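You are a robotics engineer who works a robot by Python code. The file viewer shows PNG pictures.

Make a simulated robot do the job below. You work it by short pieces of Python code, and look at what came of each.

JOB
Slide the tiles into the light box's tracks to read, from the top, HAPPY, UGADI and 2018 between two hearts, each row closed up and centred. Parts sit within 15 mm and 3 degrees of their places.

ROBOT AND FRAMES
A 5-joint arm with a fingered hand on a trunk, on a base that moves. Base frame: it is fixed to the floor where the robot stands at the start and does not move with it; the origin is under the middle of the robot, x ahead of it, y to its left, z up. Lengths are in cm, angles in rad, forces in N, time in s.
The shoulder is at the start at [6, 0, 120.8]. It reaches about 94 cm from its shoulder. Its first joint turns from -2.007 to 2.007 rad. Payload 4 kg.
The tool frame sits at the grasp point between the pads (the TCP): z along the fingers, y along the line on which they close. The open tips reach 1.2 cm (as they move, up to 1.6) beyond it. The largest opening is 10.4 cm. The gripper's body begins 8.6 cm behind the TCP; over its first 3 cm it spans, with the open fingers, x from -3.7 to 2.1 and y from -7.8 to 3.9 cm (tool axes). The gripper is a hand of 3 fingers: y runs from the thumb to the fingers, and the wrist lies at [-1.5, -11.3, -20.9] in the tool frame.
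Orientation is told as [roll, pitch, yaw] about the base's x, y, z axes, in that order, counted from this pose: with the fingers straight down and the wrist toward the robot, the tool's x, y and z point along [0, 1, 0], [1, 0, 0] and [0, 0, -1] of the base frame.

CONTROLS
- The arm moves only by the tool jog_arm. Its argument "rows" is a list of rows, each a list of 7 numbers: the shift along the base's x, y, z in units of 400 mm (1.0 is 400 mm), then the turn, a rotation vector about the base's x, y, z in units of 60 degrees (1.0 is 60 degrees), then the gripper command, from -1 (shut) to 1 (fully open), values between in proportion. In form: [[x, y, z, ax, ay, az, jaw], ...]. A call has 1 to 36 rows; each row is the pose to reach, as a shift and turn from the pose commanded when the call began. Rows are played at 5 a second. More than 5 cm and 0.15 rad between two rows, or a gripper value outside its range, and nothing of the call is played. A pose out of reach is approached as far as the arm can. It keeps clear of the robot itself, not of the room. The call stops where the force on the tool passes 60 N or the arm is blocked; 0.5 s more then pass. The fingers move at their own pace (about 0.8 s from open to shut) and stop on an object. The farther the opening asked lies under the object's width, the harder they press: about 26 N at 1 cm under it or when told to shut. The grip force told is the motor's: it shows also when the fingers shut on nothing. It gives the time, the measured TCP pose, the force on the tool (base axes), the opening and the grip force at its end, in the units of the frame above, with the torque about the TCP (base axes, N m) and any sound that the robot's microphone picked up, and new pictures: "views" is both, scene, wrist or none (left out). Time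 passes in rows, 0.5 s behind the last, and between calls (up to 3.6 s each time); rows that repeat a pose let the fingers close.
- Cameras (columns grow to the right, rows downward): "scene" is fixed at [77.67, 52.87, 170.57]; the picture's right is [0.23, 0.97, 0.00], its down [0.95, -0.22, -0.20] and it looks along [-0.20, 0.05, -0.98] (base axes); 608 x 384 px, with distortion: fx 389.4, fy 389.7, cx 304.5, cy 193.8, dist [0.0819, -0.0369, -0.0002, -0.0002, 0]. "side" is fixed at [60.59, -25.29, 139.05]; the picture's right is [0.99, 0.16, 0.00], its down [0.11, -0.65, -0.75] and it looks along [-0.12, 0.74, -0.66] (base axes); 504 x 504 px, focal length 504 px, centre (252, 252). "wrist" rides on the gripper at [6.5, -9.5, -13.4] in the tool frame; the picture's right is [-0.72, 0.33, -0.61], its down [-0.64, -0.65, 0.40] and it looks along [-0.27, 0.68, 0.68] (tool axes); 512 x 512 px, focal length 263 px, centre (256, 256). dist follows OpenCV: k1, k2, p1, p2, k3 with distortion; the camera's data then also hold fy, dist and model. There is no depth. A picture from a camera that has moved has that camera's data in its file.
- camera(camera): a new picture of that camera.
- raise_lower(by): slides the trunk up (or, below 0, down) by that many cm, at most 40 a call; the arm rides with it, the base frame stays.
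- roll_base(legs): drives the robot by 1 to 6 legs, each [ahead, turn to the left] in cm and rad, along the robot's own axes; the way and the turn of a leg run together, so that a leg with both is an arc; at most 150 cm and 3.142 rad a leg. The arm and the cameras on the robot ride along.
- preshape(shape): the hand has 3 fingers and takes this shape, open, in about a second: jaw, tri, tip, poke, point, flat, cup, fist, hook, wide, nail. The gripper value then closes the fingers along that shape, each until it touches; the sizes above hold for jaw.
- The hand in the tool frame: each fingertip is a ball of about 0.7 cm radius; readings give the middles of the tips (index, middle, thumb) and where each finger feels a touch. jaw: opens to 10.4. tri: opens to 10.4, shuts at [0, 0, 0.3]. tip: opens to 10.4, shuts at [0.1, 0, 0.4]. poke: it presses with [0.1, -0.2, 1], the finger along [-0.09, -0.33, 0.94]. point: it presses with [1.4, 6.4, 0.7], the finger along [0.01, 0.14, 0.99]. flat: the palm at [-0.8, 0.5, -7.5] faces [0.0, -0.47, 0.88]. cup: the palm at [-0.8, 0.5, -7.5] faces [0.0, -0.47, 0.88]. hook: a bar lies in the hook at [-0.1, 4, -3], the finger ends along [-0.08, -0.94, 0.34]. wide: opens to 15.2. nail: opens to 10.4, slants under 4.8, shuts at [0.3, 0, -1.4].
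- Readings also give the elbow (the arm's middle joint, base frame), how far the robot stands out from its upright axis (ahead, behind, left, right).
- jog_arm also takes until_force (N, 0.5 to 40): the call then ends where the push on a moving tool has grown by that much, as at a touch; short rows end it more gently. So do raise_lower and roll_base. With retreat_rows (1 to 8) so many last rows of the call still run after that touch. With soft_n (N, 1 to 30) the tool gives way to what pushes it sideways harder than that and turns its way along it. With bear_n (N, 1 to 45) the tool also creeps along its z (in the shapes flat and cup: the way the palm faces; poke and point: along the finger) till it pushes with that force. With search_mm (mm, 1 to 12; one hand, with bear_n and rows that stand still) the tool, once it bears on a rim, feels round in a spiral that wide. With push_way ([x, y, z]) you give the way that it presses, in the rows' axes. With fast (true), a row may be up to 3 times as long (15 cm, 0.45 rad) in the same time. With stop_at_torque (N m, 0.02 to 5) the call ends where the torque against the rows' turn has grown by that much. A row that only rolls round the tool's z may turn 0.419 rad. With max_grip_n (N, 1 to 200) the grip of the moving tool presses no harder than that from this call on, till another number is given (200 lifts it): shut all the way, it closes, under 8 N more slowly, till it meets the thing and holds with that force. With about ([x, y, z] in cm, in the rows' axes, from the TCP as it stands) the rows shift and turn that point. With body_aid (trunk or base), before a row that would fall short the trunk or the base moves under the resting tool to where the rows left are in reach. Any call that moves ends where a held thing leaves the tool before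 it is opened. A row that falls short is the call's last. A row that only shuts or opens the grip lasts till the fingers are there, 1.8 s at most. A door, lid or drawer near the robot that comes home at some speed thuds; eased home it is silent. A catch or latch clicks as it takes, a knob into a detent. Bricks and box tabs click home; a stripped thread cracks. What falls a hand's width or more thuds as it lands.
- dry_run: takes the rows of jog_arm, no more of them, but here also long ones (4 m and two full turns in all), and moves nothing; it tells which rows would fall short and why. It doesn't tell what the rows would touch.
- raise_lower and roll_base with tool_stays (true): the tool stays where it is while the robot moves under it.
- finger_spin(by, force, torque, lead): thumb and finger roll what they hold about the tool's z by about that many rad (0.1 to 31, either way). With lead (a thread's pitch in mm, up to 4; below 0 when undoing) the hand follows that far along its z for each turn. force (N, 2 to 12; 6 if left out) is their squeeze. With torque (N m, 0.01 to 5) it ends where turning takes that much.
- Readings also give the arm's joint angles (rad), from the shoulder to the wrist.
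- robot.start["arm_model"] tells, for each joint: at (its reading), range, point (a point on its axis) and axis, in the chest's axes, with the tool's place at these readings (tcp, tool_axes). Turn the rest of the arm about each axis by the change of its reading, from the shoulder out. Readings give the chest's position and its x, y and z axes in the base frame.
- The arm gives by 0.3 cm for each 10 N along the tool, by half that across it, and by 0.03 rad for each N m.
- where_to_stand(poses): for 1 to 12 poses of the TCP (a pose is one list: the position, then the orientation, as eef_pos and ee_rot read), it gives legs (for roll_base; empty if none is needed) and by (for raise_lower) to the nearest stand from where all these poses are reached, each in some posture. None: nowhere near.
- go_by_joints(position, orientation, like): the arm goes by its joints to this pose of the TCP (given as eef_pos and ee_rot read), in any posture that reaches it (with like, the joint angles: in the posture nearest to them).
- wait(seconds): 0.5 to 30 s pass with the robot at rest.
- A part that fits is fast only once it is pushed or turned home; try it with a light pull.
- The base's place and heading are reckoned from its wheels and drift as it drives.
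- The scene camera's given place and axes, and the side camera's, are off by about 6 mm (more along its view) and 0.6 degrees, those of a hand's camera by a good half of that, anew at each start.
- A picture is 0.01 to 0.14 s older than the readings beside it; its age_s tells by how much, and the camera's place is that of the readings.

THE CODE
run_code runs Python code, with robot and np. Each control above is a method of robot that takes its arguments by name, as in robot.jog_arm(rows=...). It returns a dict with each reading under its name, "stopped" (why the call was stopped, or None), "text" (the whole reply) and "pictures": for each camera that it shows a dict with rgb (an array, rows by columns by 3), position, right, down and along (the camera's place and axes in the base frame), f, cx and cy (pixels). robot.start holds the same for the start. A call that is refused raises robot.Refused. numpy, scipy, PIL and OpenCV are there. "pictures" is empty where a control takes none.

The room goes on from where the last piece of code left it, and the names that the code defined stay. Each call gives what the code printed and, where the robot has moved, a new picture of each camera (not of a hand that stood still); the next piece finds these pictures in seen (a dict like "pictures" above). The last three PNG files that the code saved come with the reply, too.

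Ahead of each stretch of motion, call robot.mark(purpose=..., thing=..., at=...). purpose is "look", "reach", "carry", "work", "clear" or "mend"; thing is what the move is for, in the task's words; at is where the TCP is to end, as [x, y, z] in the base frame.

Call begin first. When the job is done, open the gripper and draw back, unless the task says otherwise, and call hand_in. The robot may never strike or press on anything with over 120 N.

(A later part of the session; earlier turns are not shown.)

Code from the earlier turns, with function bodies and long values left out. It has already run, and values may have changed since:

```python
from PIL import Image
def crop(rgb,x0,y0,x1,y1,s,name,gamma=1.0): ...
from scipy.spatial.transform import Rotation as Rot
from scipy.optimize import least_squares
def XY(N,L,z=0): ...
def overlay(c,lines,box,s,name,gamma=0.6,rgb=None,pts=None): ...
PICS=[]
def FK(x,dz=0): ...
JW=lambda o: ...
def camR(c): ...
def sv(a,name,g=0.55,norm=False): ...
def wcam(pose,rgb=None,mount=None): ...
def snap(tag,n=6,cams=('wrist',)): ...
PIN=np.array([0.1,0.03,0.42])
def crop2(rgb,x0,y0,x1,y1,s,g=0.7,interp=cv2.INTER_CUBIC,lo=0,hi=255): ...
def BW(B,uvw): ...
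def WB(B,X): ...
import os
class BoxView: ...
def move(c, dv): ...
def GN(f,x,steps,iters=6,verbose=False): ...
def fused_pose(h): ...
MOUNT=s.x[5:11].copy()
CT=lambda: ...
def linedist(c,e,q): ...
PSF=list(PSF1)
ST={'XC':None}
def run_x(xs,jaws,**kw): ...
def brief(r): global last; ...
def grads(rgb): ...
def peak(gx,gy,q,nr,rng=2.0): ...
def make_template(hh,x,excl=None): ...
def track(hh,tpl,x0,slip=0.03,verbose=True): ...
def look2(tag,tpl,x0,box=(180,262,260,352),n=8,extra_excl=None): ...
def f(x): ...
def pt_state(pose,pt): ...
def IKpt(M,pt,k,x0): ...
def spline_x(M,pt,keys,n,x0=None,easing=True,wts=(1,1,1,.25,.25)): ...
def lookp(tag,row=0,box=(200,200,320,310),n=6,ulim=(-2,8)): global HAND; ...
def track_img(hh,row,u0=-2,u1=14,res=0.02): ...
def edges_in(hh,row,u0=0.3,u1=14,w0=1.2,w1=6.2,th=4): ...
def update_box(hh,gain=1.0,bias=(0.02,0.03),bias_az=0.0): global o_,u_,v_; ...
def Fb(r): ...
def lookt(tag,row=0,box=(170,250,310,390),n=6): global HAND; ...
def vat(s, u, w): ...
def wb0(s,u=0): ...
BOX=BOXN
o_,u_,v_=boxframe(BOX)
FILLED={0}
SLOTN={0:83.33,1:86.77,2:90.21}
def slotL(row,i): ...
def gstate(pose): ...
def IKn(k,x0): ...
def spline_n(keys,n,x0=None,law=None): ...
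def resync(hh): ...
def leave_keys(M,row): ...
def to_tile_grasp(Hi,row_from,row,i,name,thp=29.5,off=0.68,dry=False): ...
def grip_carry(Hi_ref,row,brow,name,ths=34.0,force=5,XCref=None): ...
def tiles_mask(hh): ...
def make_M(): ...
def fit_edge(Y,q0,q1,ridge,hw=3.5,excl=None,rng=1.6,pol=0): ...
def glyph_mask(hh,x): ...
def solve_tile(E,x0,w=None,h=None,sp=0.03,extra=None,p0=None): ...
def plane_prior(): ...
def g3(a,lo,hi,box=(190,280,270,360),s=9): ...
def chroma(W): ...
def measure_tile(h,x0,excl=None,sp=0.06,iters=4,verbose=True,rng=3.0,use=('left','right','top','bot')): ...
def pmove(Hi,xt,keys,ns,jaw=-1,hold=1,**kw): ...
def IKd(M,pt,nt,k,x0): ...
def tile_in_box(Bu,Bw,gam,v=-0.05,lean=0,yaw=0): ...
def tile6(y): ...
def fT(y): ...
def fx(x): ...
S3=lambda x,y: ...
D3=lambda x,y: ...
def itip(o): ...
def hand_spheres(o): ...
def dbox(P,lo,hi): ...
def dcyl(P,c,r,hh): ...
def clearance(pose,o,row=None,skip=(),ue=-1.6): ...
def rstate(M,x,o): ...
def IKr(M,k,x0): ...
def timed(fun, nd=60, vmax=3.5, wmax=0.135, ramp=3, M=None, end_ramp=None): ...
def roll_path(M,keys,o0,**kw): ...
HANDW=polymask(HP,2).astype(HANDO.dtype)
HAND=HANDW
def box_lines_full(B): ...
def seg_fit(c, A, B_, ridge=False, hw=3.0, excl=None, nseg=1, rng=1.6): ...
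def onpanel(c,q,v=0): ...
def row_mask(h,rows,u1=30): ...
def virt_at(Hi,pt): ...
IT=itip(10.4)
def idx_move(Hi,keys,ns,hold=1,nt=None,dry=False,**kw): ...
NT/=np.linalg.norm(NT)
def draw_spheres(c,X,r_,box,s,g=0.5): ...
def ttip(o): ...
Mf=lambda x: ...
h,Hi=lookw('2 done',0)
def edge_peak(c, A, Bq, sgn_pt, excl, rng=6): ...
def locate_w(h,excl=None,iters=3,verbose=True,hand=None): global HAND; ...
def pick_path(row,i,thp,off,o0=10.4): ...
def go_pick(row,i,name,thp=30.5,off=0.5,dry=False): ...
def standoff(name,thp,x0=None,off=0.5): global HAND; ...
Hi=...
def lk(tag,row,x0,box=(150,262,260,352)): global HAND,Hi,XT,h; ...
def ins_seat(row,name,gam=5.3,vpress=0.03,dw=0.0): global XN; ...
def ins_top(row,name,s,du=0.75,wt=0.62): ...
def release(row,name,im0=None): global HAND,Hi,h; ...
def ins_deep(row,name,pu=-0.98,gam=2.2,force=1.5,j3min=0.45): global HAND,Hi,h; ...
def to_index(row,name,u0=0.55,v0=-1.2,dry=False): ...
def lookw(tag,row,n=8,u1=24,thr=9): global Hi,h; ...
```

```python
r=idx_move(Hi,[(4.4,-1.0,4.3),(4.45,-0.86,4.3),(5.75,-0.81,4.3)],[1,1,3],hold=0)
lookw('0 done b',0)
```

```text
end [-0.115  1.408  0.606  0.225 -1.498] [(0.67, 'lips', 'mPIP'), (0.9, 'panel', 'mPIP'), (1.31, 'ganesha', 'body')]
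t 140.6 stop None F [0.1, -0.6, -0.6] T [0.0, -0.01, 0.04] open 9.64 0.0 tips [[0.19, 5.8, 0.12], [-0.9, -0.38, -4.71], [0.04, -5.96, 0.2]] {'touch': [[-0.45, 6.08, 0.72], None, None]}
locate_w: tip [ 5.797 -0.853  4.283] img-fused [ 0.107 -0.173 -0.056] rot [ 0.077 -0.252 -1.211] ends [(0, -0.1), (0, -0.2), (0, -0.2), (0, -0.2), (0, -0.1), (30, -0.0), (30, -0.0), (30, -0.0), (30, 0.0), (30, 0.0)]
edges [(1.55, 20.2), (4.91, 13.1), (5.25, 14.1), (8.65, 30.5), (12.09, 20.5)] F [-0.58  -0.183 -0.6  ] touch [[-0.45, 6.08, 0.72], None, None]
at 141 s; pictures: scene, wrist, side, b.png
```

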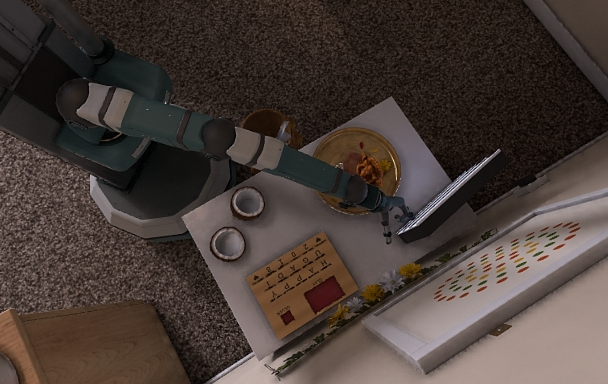

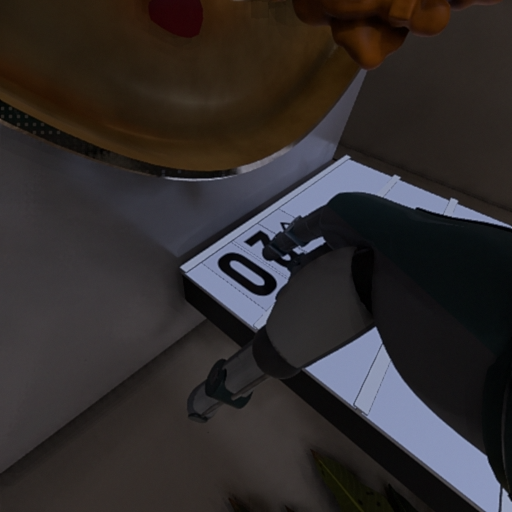

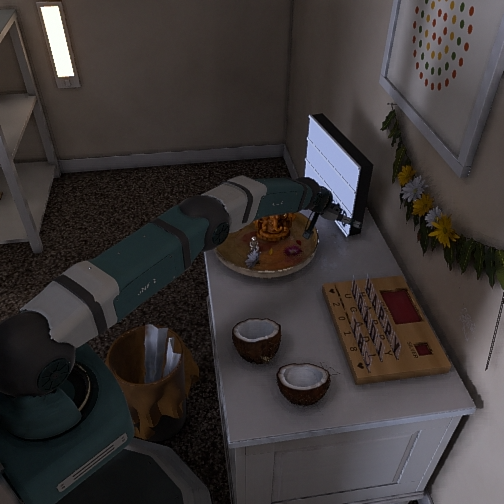

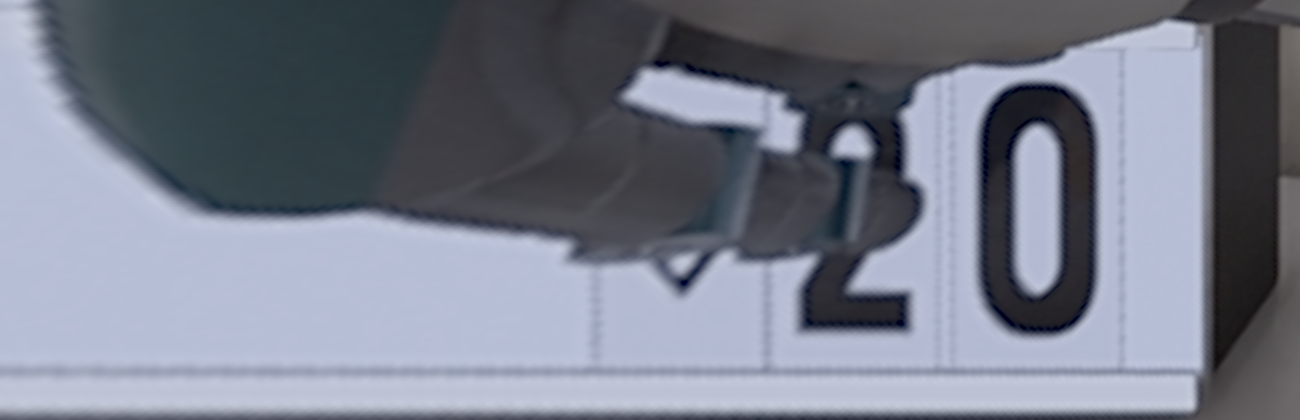

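```python
r=idx_move(Hi,[(5.7,-1.15,4.3),(3.1,-1.15,4.3),(3.1,-0.78,4.3),(4.45,-0.75,4.3)],[1,2,2,3],hold=0)
lookw('0 done c',0)
```

```text
end [-0.102  1.37   0.673  0.205 -1.519] [(0.61, 'lips', 'mPIP'), (0.84, 'panel', 'mPIP'), (1.69, 'ganesha', 'body')]
t 145.3 stop None F [0.4, -0.2, -0.3] T [-0.02, 0.0, -0.01] open 9.62 0.1 tips [[-0.03, 5.67, 0.31], [-0.9, -0.38, -4.71], [0.02, -5.84, 0.22]] {}
locate_w: tip [ 4.456 -0.752  4.024] img-fused [ 0.197 -0.235 -0.343] rot [ 0.781 -0.441 -1.502] ends [(0, -1.9), (30, 0.3), (30, 0.2), (30, 0.0), (30, -0.0), (30, -0.3), (30, -0.4)]
edges [(1.39, 25.1), (5.43, 10.6), (7.71, 10.7), (8.39, 16.1), (11.83, 20.9)] F [-0.36   0.266 -0.3  ] touch None
at 146 s; pictures: scene, wrist, side, b.png
```

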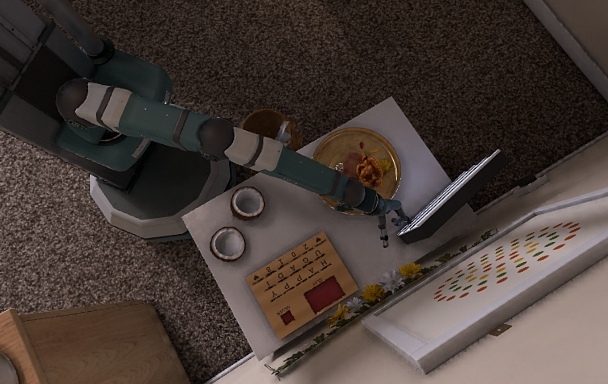

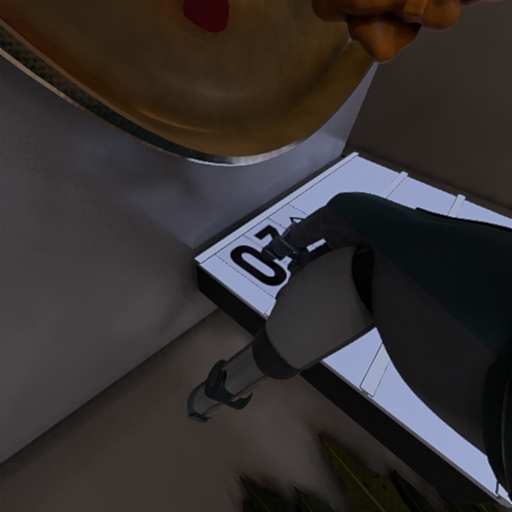

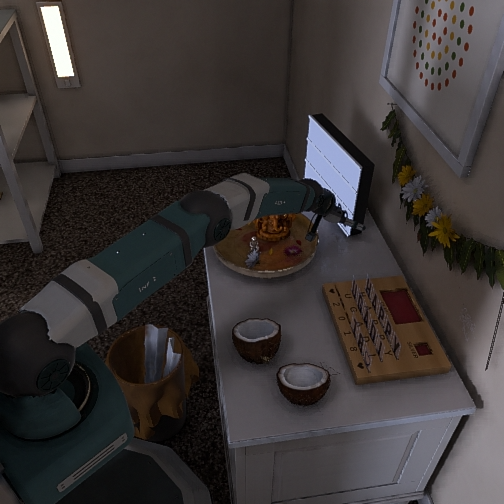

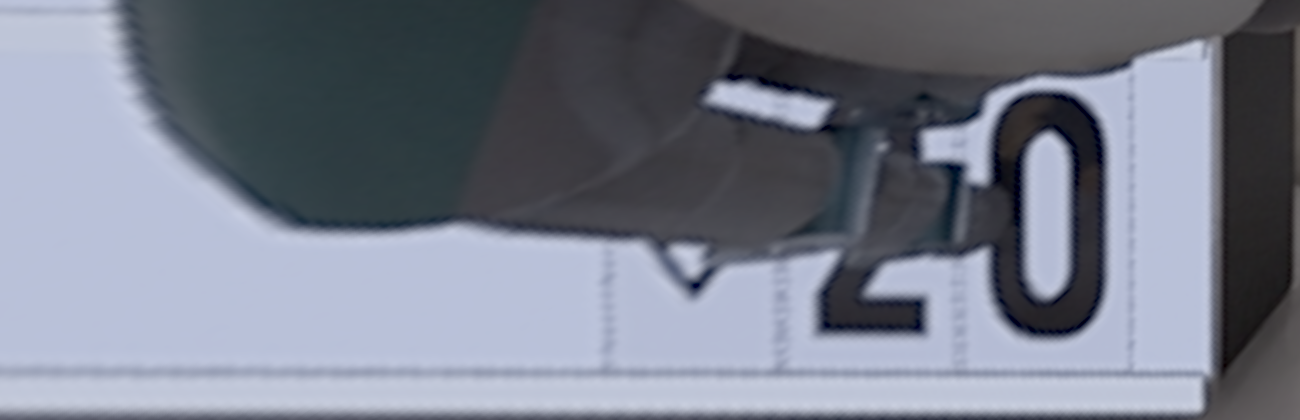

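```python
hb=[p_ for p_ in PICS if p_['tag']=='0 done b'][-1]
update_box(hb,1.0,bias=(0.08,-0.03),bias_az=-np.radians(0.55)*np.sign(Rot.from_matrix(fused_pose(hb)[1]@hb['img'][1].T).as_rotvec()[2]))
for p_ in [q for q in PICS if q['tag'] in('0 near','0 push','0 done','0 done b','0 done c')]:
    Hi=locate_w(p_,row_mask(p_,[0])); print(p_['tag'],p_['r'].get('touch'),p_['r']['fingertips'],[(float(a),b) for a,b in edges_in(p_,0,0.3,16,0.62,1.15,9)])
h=p_; sv(track_img(h,0,-2,16),'b.png'); crop(h['w']['rgb'],215,205,335,325,10,'a.png',0.5)
```

```text
box now: shift [1.249 0.769] az 27.62
locate_w: tip [ 0.475 -1.412  4.469] img-fused [-0.188  0.053  0.133] rot [-0.091 -0.305 -0.286] ends [(0, -1.2), (0, 0.0), (30, 0.1), (30, 0.1), (30, 0.1), (30, 0.1), (30, -0.0), (30, -0.0)]
0 near None [[-0.01, 5.78, 0.16], [-0.9, -0.38, -4.71], [0.01, -6.02, 0.27]] [(2.15, 11.9), (5.85, 32.1), (9.29, 15.2)]
locate_w: tip [ 1.927 -0.924  4.268] img-fused [ 0.053  0.043 -0.114] rot [ 0.06  -0.144 -0.267] ends [(0, -0.2), (0, -0.3), (0, 0.0), (30, -0.2), (30, 0.0), (30, -0.1), (30, -0.0), (30, 0.2), (30, 0.1)]
0 push [[-0.36, 5.7, 0.8], None, None] [[0.0, 5.77, 0.4], [-0.9, -0.38, -4.71], [-0.02, -5.9, 0.27]] [(3.15, 28.1), (6.61, 29.8), (10.01, 18.7)]
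locate_w: tip [ 4.948 -0.972  4.284] img-fused [ 0.06   0.025 -0.044] rot [ 0.142 -0.223 -0.465] ends [(0, -0.1), (0, -0.2), (0, -0.2), (0, -0.1), (0, -0.1), (30, 0.0), (30, -0.1), (30, -0.0), (30, 0.0), (30, 0.0)]
0 done None [[-0.05, 5.79, 0.27], [-0.9, -0.38, -4.71], [0.04, -5.96, 0.2]] [(1.51, 19.0), (4.95, 35.5), (8.41, 30.3), (11.83, 18.8)]
locate_w: tip [ 5.794 -0.859  4.282] img-fused [ 0.078  0.025 -0.058] rot [ 0.094 -0.258 -0.571] ends [(0, -0.1), (0, -0.2), (0, -0.2), (0, -0.2), (0, -0.2), (30, -0.0), (30, -0.0), (30, 0.0), (30, 0.0), (30, 0.1)]
0 done b [[-0.45, 6.08, 0.72], None, None] [[0.19, 5.8, 0.12], [-0.9, -0.38, -4.71], [0.04, -5.96, 0.2]] [(1.57, 20.7), (4.95, 13.1), (5.25, 13.8), (8.65, 30.1), (12.09, 20.3)]
locate_w: tip [ 4.585 -0.811  4.097] img-fused [ 0.301 -0.073 -0.271] rot [ 0.459 -0.365 -1.065] ends [(0, -0.2), (0, -0.2), (0, -0.1), (0, -5.5), (30, 0.2), (30, 0.2), (30, 0.1), (30, 0.0), (30, -0.2), (30, -0.2)]
0 done c None [[-0.03, 5.67, 0.31], [-0.9, -0.38, -4.71], [0.02, -5.84, 0.22]] [(1.55, 25.7), (7.89, 12.4), (8.57, 16.8), (11.99, 22.3)]
at 146 s; pictures: b.png, a.png
```

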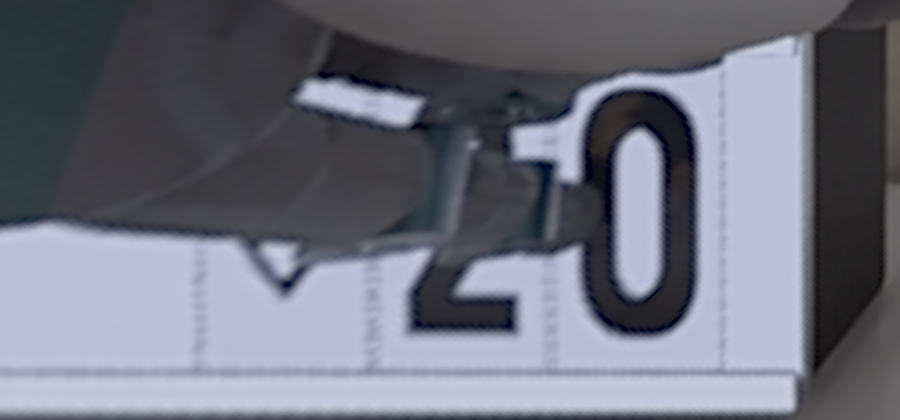

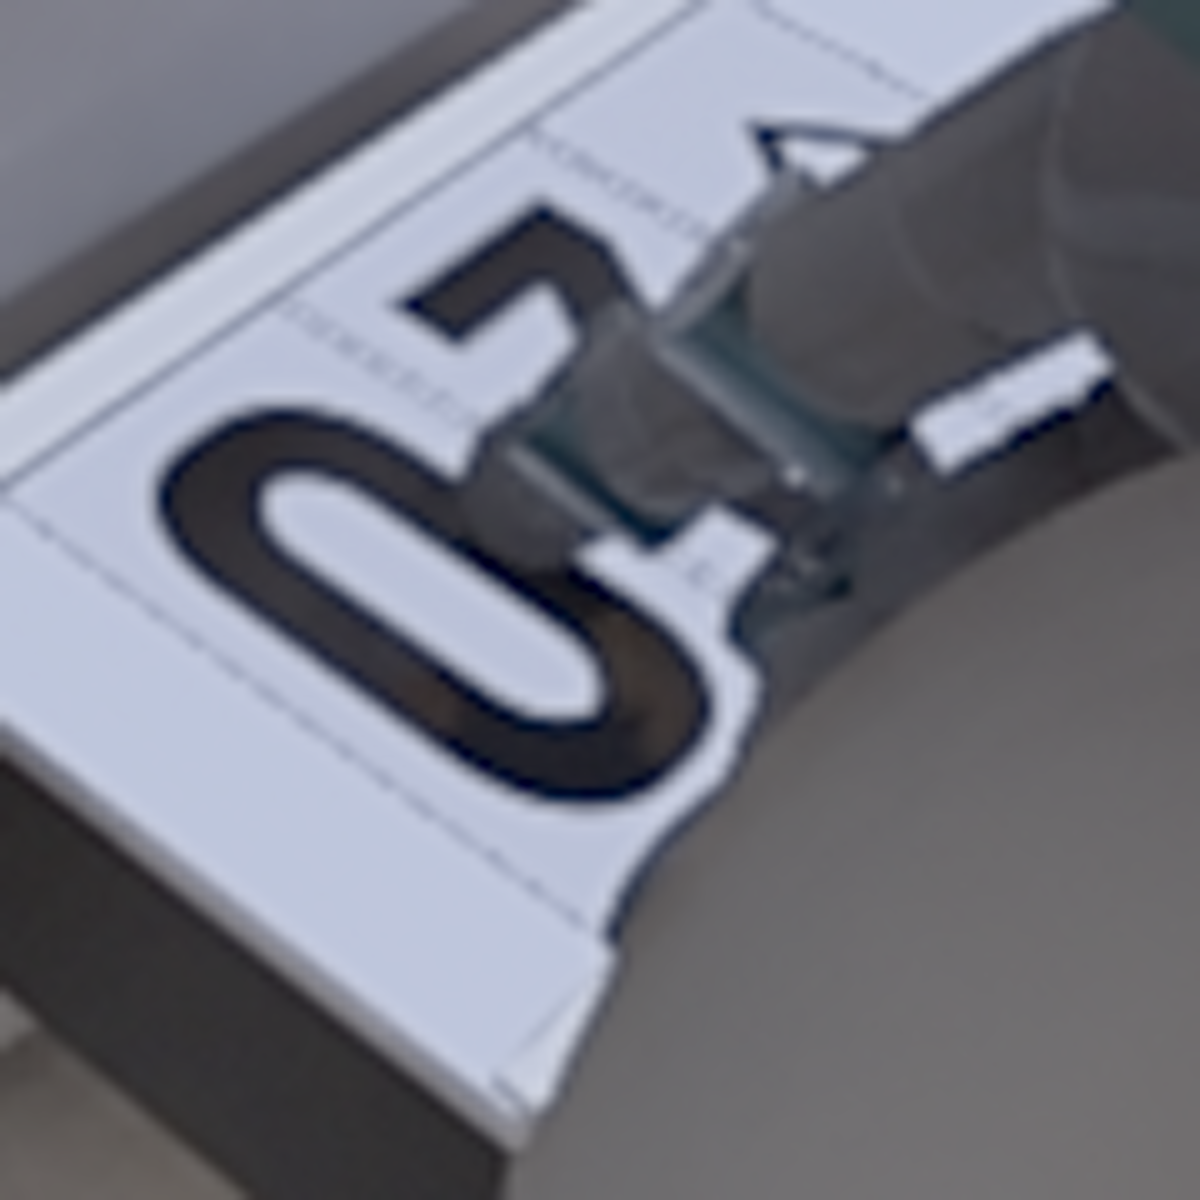

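```python
DVW=np.array([0,0,-0.05,0.0018,-0.004,-0.009])
def locate_w(h,excl=None,iters=3,verbose=True,hand=None):
    global HAND
    HAND=HANDW if hand is None else hand; B=BOX; c=wcam(fused_pose(h),h['w']['rgb'],MOUNT); dv=DVW.copy(); exh=HAND>0
    segs=[((uu,0,7.16*k+1.3),(uu,0,7.16*k+6.7),(15,0,7.16*k+4)) for uu in (0,30) for k in range(3)]+[((a,-0.31,0),(a+9,-0.31,0),(a,-0.31,1)) for a in (1,10,19)]
    def fe(c2,sel,k=3): e=np.array([linedist(c2,L,q)/0.15 for L,q,end in EE if end or sel]); return e/(1+(e/k)**2)**.4
    for rng in (7,4,2.5):
        EE=[]; c1=move(c,dv)
        for A,Bq,S_ in segs:
            A,Bq=BW(B,A),BW(B,Bq)
            if min((A-c['position'])@c['along'],(Bq-c['position'])@c['along'])<3: continue
            EE+=[((A,Bq),q,abs(A[2]-Bq[2])>1) for q in edge_peak(c1,A,Bq,BW(B,S_),exh,rng)]
        dv=least_squares(lambda x:np.r_[fe(move(c,x),True,10 if rng>5 else 3),(x-DVW)/[.3,.3,.04,.001,.001,.01]],dv).x
    EE=[e for e in EE if abs(linedist(move(c,dv),e[0],e[1]))<1.2]; dv1=dv.copy()
    for rep_ in range(iters):
        bv=BoxView(c['rgb'],move(c,dv),B,excl,30)
        def f(x):
            c2=move(c,x); r=bv.res(c2,B,PSF); r=r/(1+(r/12)**2)**.25
            return np.r_[r/14,fe(c2,False),(x-DVW)/[.3,.3,.08,.0012,.0012,.01]]
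        dv,r,J=GN(f,dv,[.015]*3+[.0008]*3,4)
    c2=move(c,dv); ct=CT(); R=camR(c2)@camR(ct).T; p=c2['position']-R@ct['position']; h['img']=(p,R); h['wi']=c2; h['dv']=dv; pf,Rf=fused_pose(h); it=itip(10.4)
    c3=move(c,dv1); R3=camR(c3)@camR(ct).T; p3=c3['position']-R3@ct['position']
    if verbose: print('locate_w: tip',WB(B,p+R@it),'(edges only',WB(B,p3+R3@it)[1].round(2),') img-fused',WB(B,p+R@it)-WB(B,pf+Rf@it),'dz %.2f'%dv[2],'rot',np.degrees(dv[3:]),'rms %.1f'%(14*np.sqrt(np.mean(r[:len(bv.obs)]**2))),'n',len(EE))
    return p,R
for p_ in [q for q in PICS if q['tag'] in('0 near','0 push','0 done','0 done b','0 done c')]:
    Hi=locate_w(p_,row_mask(p_,[0])); print('   ',p_['tag'],p_['r'].get('touch'),[(float(a),b) for a,b in edges_in(p_,0,0.3,16,0.62,1.15,9)])
h=p_; sv(track_img(h,0,-2,16),'b.png')
```

```text
locate_w: tip [ 0.612 -1.277  4.363] (edges only -1.26 ) img-fused [-0.051  0.188  0.027] dz -0.01 rot [ 0.046 -0.206 -0.093] rms 5.9 n 13
    0 near None [(2.17, 12.5), (5.87, 31.0), (9.29, 15.1)]
locate_w: tip [ 1.846 -1.013  4.326] (edges only -1.03 ) img-fused [-0.028 -0.046 -0.056] dz -0.09 rot [ 0.018 -0.227 -0.398] rms 6.5 n 15
    0 push [[-0.36, 5.7, 0.8], None, None] [(3.15, 27.6), (6.61, 30.1), (10.01, 19.5)]
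locate_w: tip [ 4.947 -0.973  4.284] (edges only -1.03 ) img-fused [ 0.06   0.024 -0.044] dz -0.12 rot [ 0.145 -0.225 -0.466] rms 5.9 n 17
    0 done None [(1.51, 19.0), (4.95, 35.4), (8.41, 30.2), (11.83, 18.8)]
locate_w: tip [ 5.792 -0.862  4.281] (edges only -0.91 ) img-fused [ 0.075  0.022 -0.058] dz -0.12 rot [ 0.105 -0.272 -0.577] rms 5.9 n 17
    0 done b [[-0.45, 6.08, 0.72], None, None] [(1.57, 20.4), (4.95, 13.0), (5.25, 14.0), (8.65, 30.2), (12.09, 20.4)]
locate_w: tip [ 4.434 -1.045  4.273] (edges only -1.1 ) img-fused [ 0.15  -0.307 -0.095] dz -0.18 rot [ 0.184 -0.255 -1.405] rms 5.0 n 17
    0 done c None [(1.55, 24.9), (7.97, 9.9), (8.65, 15.9), (12.09, 21.5)]
at 146 s; pictures: b.png
```

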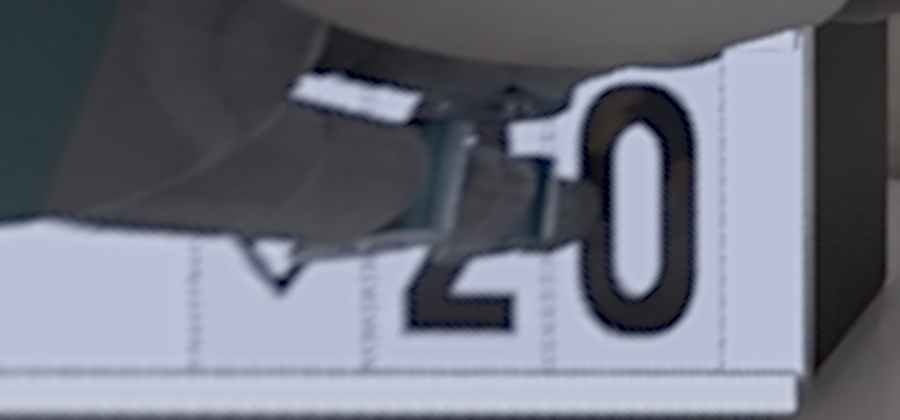

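```python
def update_box_w(hh):
    a=Rot.from_matrix(fused_pose(hh)[1]@hh['img'][1].T).as_rotvec()[2]
    return update_box(hh,1.0,bias=(0.08,-0.03),bias_az=-np.radians(0.55))
print(np.degrees(Rot.from_matrix(fused_pose(h)[1]@h['img'][1].T).as_rotvec()[2]))
Hi=update_box_w(h)
def stroke(du,vp=-0.835,slope=0.02,pace=0.33,w=None,press=True,dry=False):
    M=virt_at(Hi,IT); x=ST['XC']; p,R=M(x); k0=WB(BOX,p+R@IT); n0=R.T@v_; K=[]; w=k0[2] if w is None else w
    if press:
        n=2 if vp-k0[1]<0.25 else 3 if vp-k0[1]<0.5 else 4; f=np.sin(np.arange(1,n+1)/n*np.pi/2)
        K+=[(k0[0]+0.03*a,k0[1]+(vp-k0[1])*a,k0[2]+(w-k0[2])*a) for a in f]; u0=k0[0]+0.03
    else: u0=k0[0]; vp=k0[1]
    n=max(4,int(np.ceil(abs(du)/pace+2.5))); t=np.arange(n)+.5; vel=np.minimum(1,np.minimum(t/3,(n-t)/2)); f=np.cumsum(vel)/vel.sum()
    K+=[(u0+du*a,vp+slope*abs(du)*a,w) for a in f]; xs=[]
    for k in K: x,e=IKd(M,IT,n0,np.array(k),x); assert e<0.01,(k,e); xs.append(x)
    print(len(xs),'rows, end',x,clearance(M(x),10.4,skip=[('panel','itip')])[:3])
    if not dry: return run_x(xs,1.0)
r=stroke(1.15,vp=-0.83,slope=0.03)
lookw('0 done d',0)
```

```text
1.4049971139389794
box now: shift [1.207 1.175] az 28.47
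8 rows, end [-0.112  1.423  0.572  0.246 -1.504] [(0.68, 'lips', 'mPIP'), (0.91, 'panel', 'mPIP'), (1.93, 'ganesha', 'body')]
t 149.7 stop None F [0.0, -0.8, 0.0] T [-0.04, 0.03, 0.01] open 10.37 0.1 tips [[-0.04, 5.86, 0.17], [-0.9, -0.38, -4.71], [0.03, -5.95, 0.21]] {'touch': [[-0.46, 5.94, 0.74], None, None]}
locate_w: tip [ 5.628 -0.899  4.216] (edges only -0.98 ) img-fused [ 0.082 -0.078 -0.095] dz -0.16 rot [ 0.109 -0.281 -0.868] rms 6.4 n 17
edges [(2.25, 24.6), (5.69, 34.3), (9.15, 27.6), (12.59, 19.9)] F [-0.703 -0.381  0.   ] touch [[-0.46, 5.94, 0.74], None, None]
at 150 s; pictures: scene, wrist, side, b.png
```

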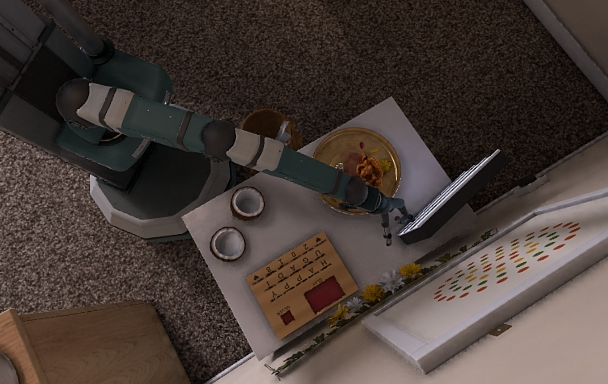

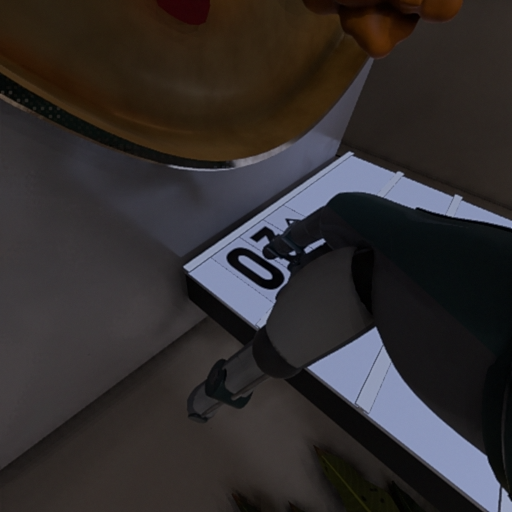

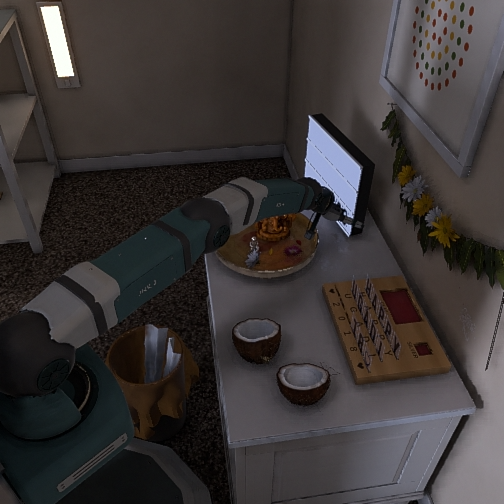

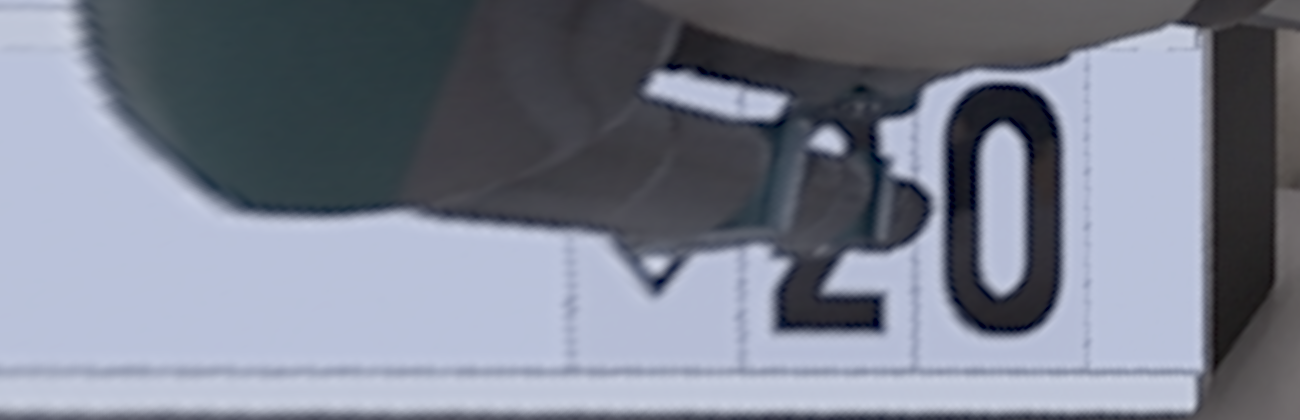

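```python
r=stroke(0.45,slope=0.06,press=False)
lookw('0 done e',0)
```

```text
4 rows, end [-0.116  1.442  0.536  0.26  -1.497] [(0.78, 'lips', 'mPIP'), (1.01, 'panel', 'mPIP'), (1.71, 'ganesha', 'body')]
t 150.9 stop None F [-1.0, -0.1, -0.3] T [-0.01, 0.01, 0.02] open 10.38 0.1 tips [[-0.04, 5.86, 0.17], [-0.9, -0.38, -4.71], [0.03, -5.95, 0.21]] {'touch': [[-0.28, 5.82, 0.76], None, None]}
locate_w: tip [ 6.137 -0.846  4.222] (edges only -0.89 ) img-fused [ 0.07  -0.071 -0.033] dz -0.11 rot [ 0.134 -0.287 -0.921] rms 6.4 n 17
edges [(2.43, 22.3), (9.47, 31.6), (12.87, 21.0)] F [ 0.389 -0.927 -0.3  ] touch [[-0.28, 5.82, 0.76], None, None]
at 151 s; pictures: scene, wrist, side, b.png
```

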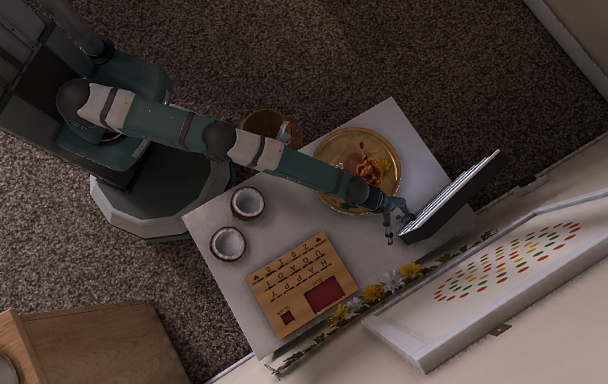

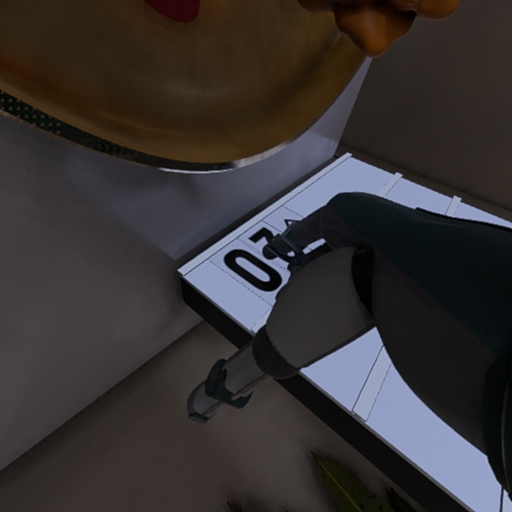

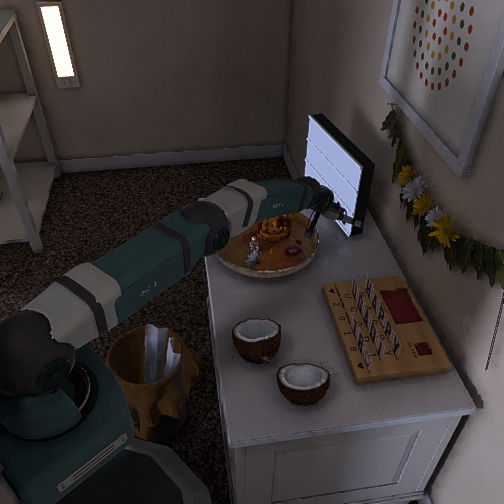

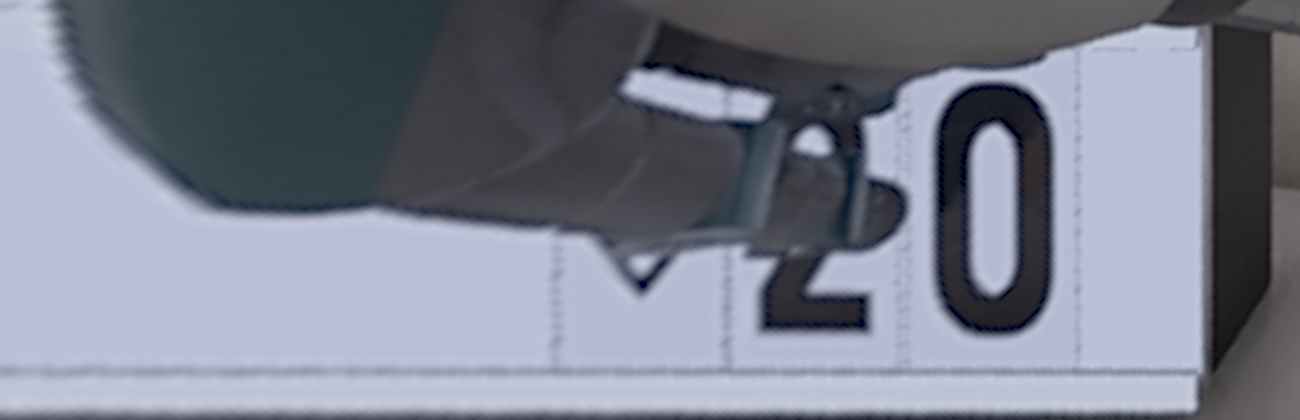

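```python
Hi=update_box_w(h)
for row in (0,1,2):
  for k in [(-3.1,0,5.9,35.5),(-1,-0.11,6.2,32),(-1,-0.11,6.2,34)]:
    out=[]
    for pit in (-4,-2,0,2,4):
        try: x=IKpt(FK,PIN,np.array([k[0],k[1],k[2]+7.16*row,k[3],pit]),np.array([0,1.3,0.8,0.2,0.85])); out.append((pit,round(x[2],2),round(pt_state(FK(x),PIN)[5],1)))
        except AssertionError: out.append((pit,None))
    print(row,k,[tuple(float(a) if a is not None else None for a in o) for o in out])
for row in (0,1,2):
    x=np.array([0,1.3,0.8,0.2,-1.4]); out=[]
    for u in (5,6,7,8,9):
        x,e=IKd(FK,IT,NT,np.array([u,-0.83,4.3+7.16*row]),x); out.append((u,round(float(x[2]),2),round(float(e),2)))
    print(row,out)
```

```text
box now: shift [1.227 1.317] az 28.84
0 (-3.1, 0, 5.9, 35.5) [(-4.0, 0.55, -15.4), (-2.0, 0.6, -14.2), (0.0, 0.64, -13.1), (2.0, 0.69, -12.0), (4.0, 0.72, -11.1)]
0 (-1, -0.11, 6.2, 32) [(-4.0, None), (-2.0, None), (0.0, 0.33, -9.2), (2.0, 0.45, -8.1), (4.0, 0.52, -7.2)]
0 (-1, -0.11, 6.2, 34) [(-4.0, None), (-2.0, 0.35, -11.8), (0.0, 0.45, -10.7), (2.0, 0.52, -9.6), (4.0, 0.58, -8.7)]
1 (-3.1, 0, 5.9, 35.5) [(-4.0, 0.64, -15.4), (-2.0, 0.69, -14.2), (0.0, 0.73, -13.1), (2.0, 0.77, -12.0), (4.0, 0.8, -11.1)]
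1 (-1, -0.11, 6.2, 32) [(-4.0, None), (-2.0, 0.39, -10.3), (0.0, 0.49, -9.2), (2.0, 0.57, -8.1), (4.0, 0.63, -7.2)]
1 (-1, -0.11, 6.2, 34) [(-4.0, 0.41, -13.0), (-2.0, 0.5, -11.8), (0.0, 0.57, -10.7), (2.0, 0.63, -9.6), (4.0, 0.68, -8.7)]
2 (-3.1, 0, 5.9, 35.5) [(-4.0, 0.62, -15.4), (-2.0, 0.67, -14.2), (0.0, 0.72, -13.1), (2.0, 0.77, -12.0), (4.0, 0.81, -11.1)]
2 (-1, -0.11, 6.2, 32) [(-4.0, None), (-2.0, None), (0.0, 0.45, -9.2), (2.0, 0.54, -8.1), (4.0, 0.61, -7.2)]
2 (-1, -0.11, 6.2, 34) [(-4.0, 0.33, -13.0), (-2.0, 0.46, -11.8), (0.0, 0.55, -10.7), (2.0, 0.61, -9.6), (4.0, 0.67, -8.7)]
0 [(5, 0.54, 0.0), (6, 0.45, 0.0), (7, 0.3, 0.0), (8, 0.21, 0.15), (9, 0.21, 0.34)]
1 [(5, 0.63, 0.0), (6, 0.57, 0.0), (7, 0.5, 0.0), (8, 0.4, 0.0), (9, 0.21, 0.05)]
2 [(5, 0.61, 0.0), (6, 0.55, 0.0), (7, 0.48, 0.0), (8, 0.37, 0.0), (9, 0.21, 0.06)]
at 151 s; pictures: none, as the robot has not moved
```

```python
def pick_path(row,i,thp,off,o0=10.4,pit=0):
    dlt=ST['d']; N=SLOTN[row]; L=slotL(row,i)-1.70+off; g=np.array([N,L,57.35,thp,pit])-dlt[:5]; x=np.array([0.3,1.3,0.9,0.1,0.8]); out=[]
    for k in (g+[0.3*(92-N)*0.25,3.5,4.8,-3,0],g+[0,0.15,2.9,0,0],g+[0,0.04,1.4,0,0],g): x=IKn(k,x); out.append(rstate(FK,x,1.6))
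    k0=rstate(FK,ST['XC'],o0); kh=out[0]; w0=k0[2]
    mid=np.array([k0[0]*0.55+kh[0]*0.45,-4.5+(kh[1]+11)*0.3,max(w0+0.0,13.0)*0.55+0.45*kh[2]+0.6,k0[3]*.5+kh[3]*.5,k0[4]*.42+kh[4]*.58,2.5])
    keys=[k0+[0.0,-0.45,0.05,0,0.5,0],k0+[-0.45,-1.2,0.45,0,3.5,0],np.array([k0[0]-3.5,-3.1,w0+2.8 if w0<8 else w0+0.3,k0[3],k0[4]+24,8.0]),mid]+out
    xs,os_=roll_path(FK,keys,o0,vmax=3.0,ramp=3,end_ramp=7); return xs,os_
def go_pick(row,i,name,thp=32,off=0.52,pit=2.5,dry=False):
    xs,os_=pick_path(row,i,thp,off,pit=pit)
    cl=[[c_ for c_ in clearance(FK(x),o_r) if not(c_[1]=='btiles' and j>=len(xs)-6)][0] for j,(x,o_r) in enumerate(zip(xs,os_))]; print(len(xs),'rows; least clearance',sorted(cl[1:])[:3],'first',rstate(FK,xs[0],10.4)[:3]-rstate(FK,ST['XC'],10.4)[:3])
    if dry: return xs,os_
    robot.mark(purpose='reach',thing=name,at=[float(v) for v in FK(xs[-1])[0]])
    run_x(xs,[JW(o_r) for o_r in os_],max_grip_n=5); hh=snap('at '+name,4); ST['d']=0.5*ST['d']+0.5*resync(hh); print('  pinch',gstate(fused_pose(hh)))
    c=wcam(fused_pose(hh),hh['w']['rgb'],MOUNT); Lc=slotL(row,i); N=SLOTN[row]
    ol=[(np.array([XY(N,Lc+1.7,53.6),XY(N,Lc+1.7,58.65),XY(N,Lc-1.7,58.65),XY(N,Lc-1.7,53.6)]),(0,255,0))]
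    overlay(c,ol,(170,240,320,380),6,'tmp_.png',0.5); a=np.array(Image.open('tmp_.png')); os.remove('tmp_.png'); Image.fromarray(np.hstack([crop2(c['rgb'],170,240,320,380,6,0.5),a])).save('a.png')
    return hh
hp=go_pick(0,3,'tile 1')
```

```text
26 rows; least clearance [(1.08, 'ganesha', 'body'), (1.44, 'ganesha', 'body'), (1.87, 'lips', 'itip')] first [-0.001 -0.474  0.055]
t 156.4 stop None F [0.0, -1.0, 0.6] T [-0.02, 0.0, -0.01] open 1.54 0.1 tips [[0.0, 1.48, 0.42], [-0.9, -0.38, -4.71], [0.03, -1.66, 0.31]] {}
  measured-planned [ 0.015  0.04  -0.033 -0.308 -0.294  0.14 ]
  pinch [ 83.273  22.883  57.374  32.028   2.243 -18.644]
at 156 s; pictures: scene, wrist, side, a.png
```

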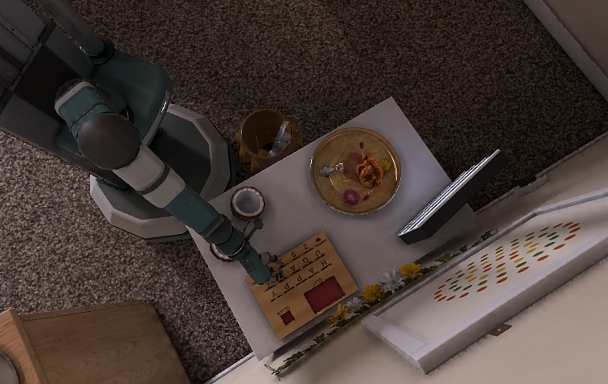

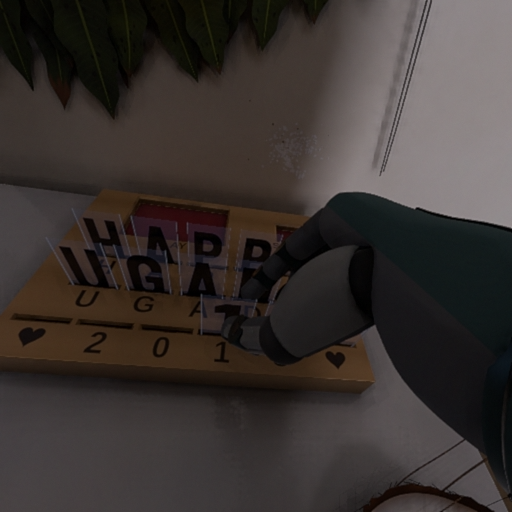

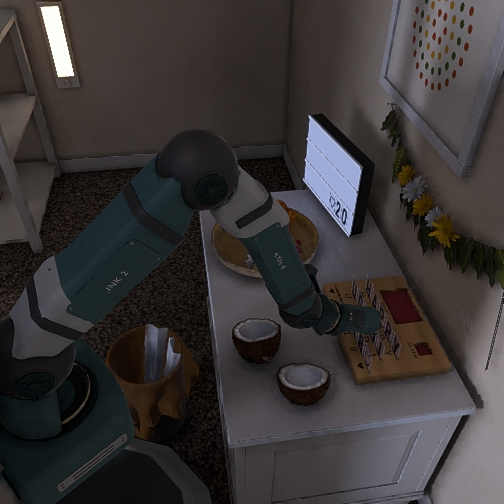

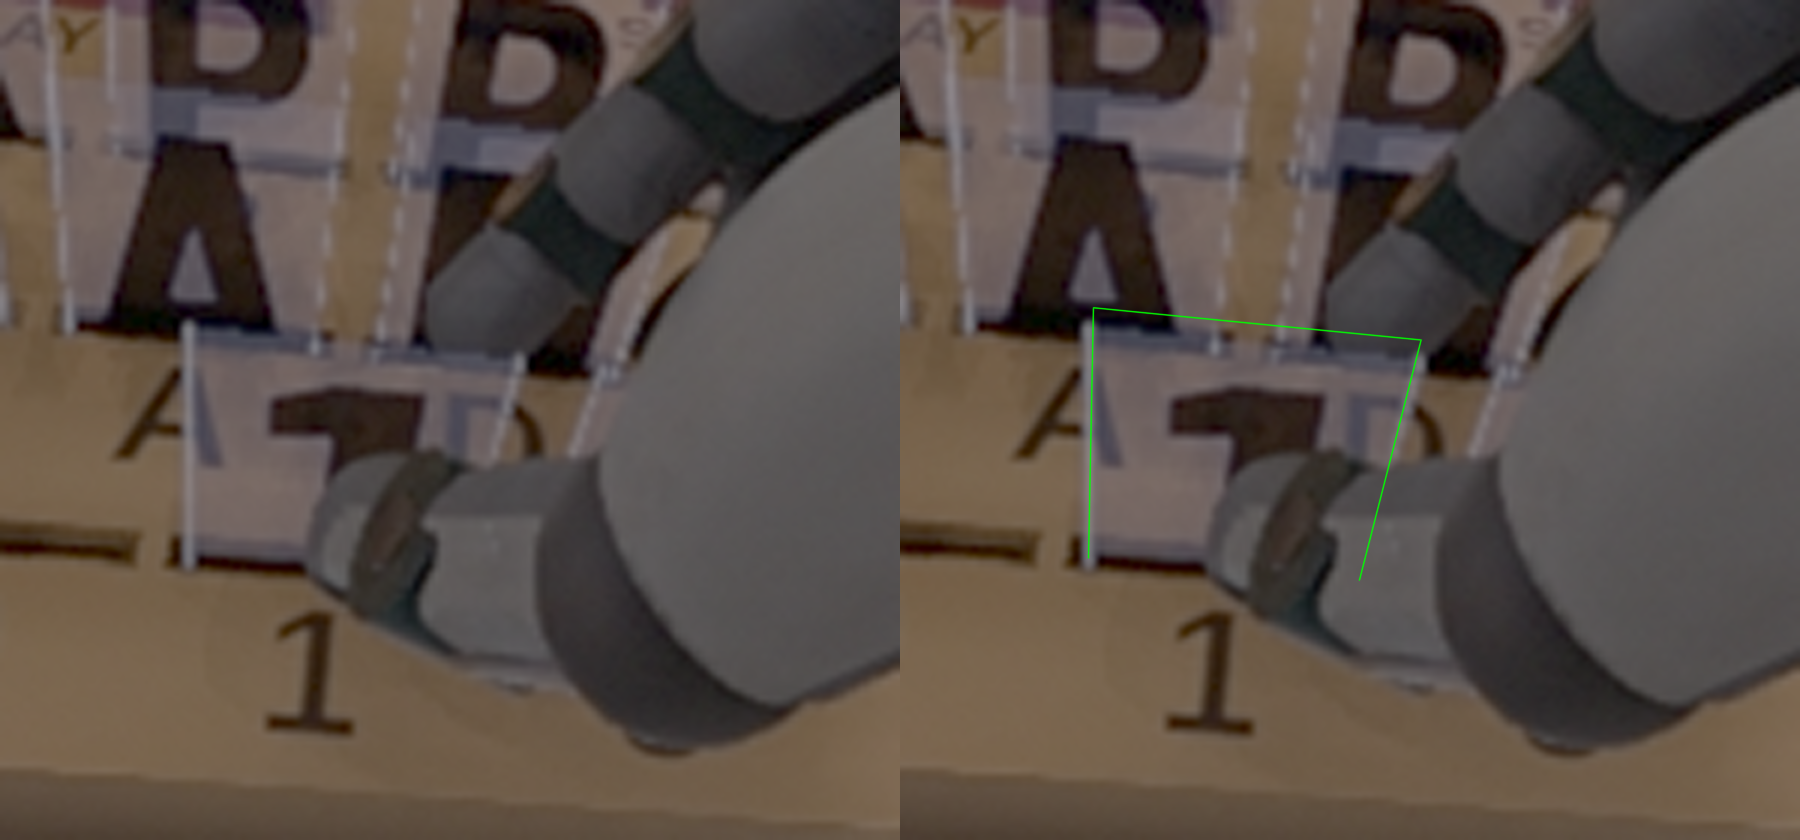

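```python
ST['M']=make_M()
if grip_carry(None,0,0,'tile 1',ths=36.5):
    hs,Hi,XT,TPL=standoff('1',32,off=0.55)
```

```text
t 158.9 stop None F [0.6, -1.3, 1.6] T [0.01, 0.04, 0.01] open 0.01 5.4 tips [[0.18, 0.33, 0.4], [-0.95, -0.4, -5.21], [0.03, -0.76, 0.4]] {'mean force': [-0.07, -0.01, 0.22], 'touch': [[0.09, -0.1, 0.18], None, [0.11, -0.31, 0.45]]}
t 163.5 stop None F [0.8, 0.0, -0.7] T [-0.01, -0.03, -0.04] open 0.01 5.0 tips [[0.18, 0.33, 0.4], [-0.91, -0.33, -5.68], [0.01, -0.81, 0.35]] {'touch': [[0.1, -0.07, 0.4], None, [0.21, -0.32, 0.35]]}
locate: rms 5.4 pinch in box [-4.805 -1.059  6.813] img-fused [ 0.095 -0.04   0.045] rot [ 0.101 -0.203 -0.185]
  measured-planned [ 0.082 -0.067 -0.022 -0.102 -0.276 -0.085]
box now: shift [1.206 1.322] az 29.03
tile: ypr [12.66   3.201 -7.581] grip [ 0.543  1.142 -0.142] prior -0.104 chi2 0.9 sd [0.339 0.143] 0.027 edge sd {'left': 0.08, 'right': 0.09, 'top': 0.21, 'bot': 0.09}
pinch [ -4.771  -1.196   6.809  36.766   1.612 -14.132]
  T [-2.054 -1.271  8.22 ]  B [-1.39  -0.346  1.679]  BR [-4.79 -0.45  1.32]  TR [-5.45 -1.37  7.86]  P [-4.799 -1.199  6.793]  gamma 6.03  yaw -1.75  pitch 7.78
at 164 s; pictures: scene, wrist, side, a.png
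```

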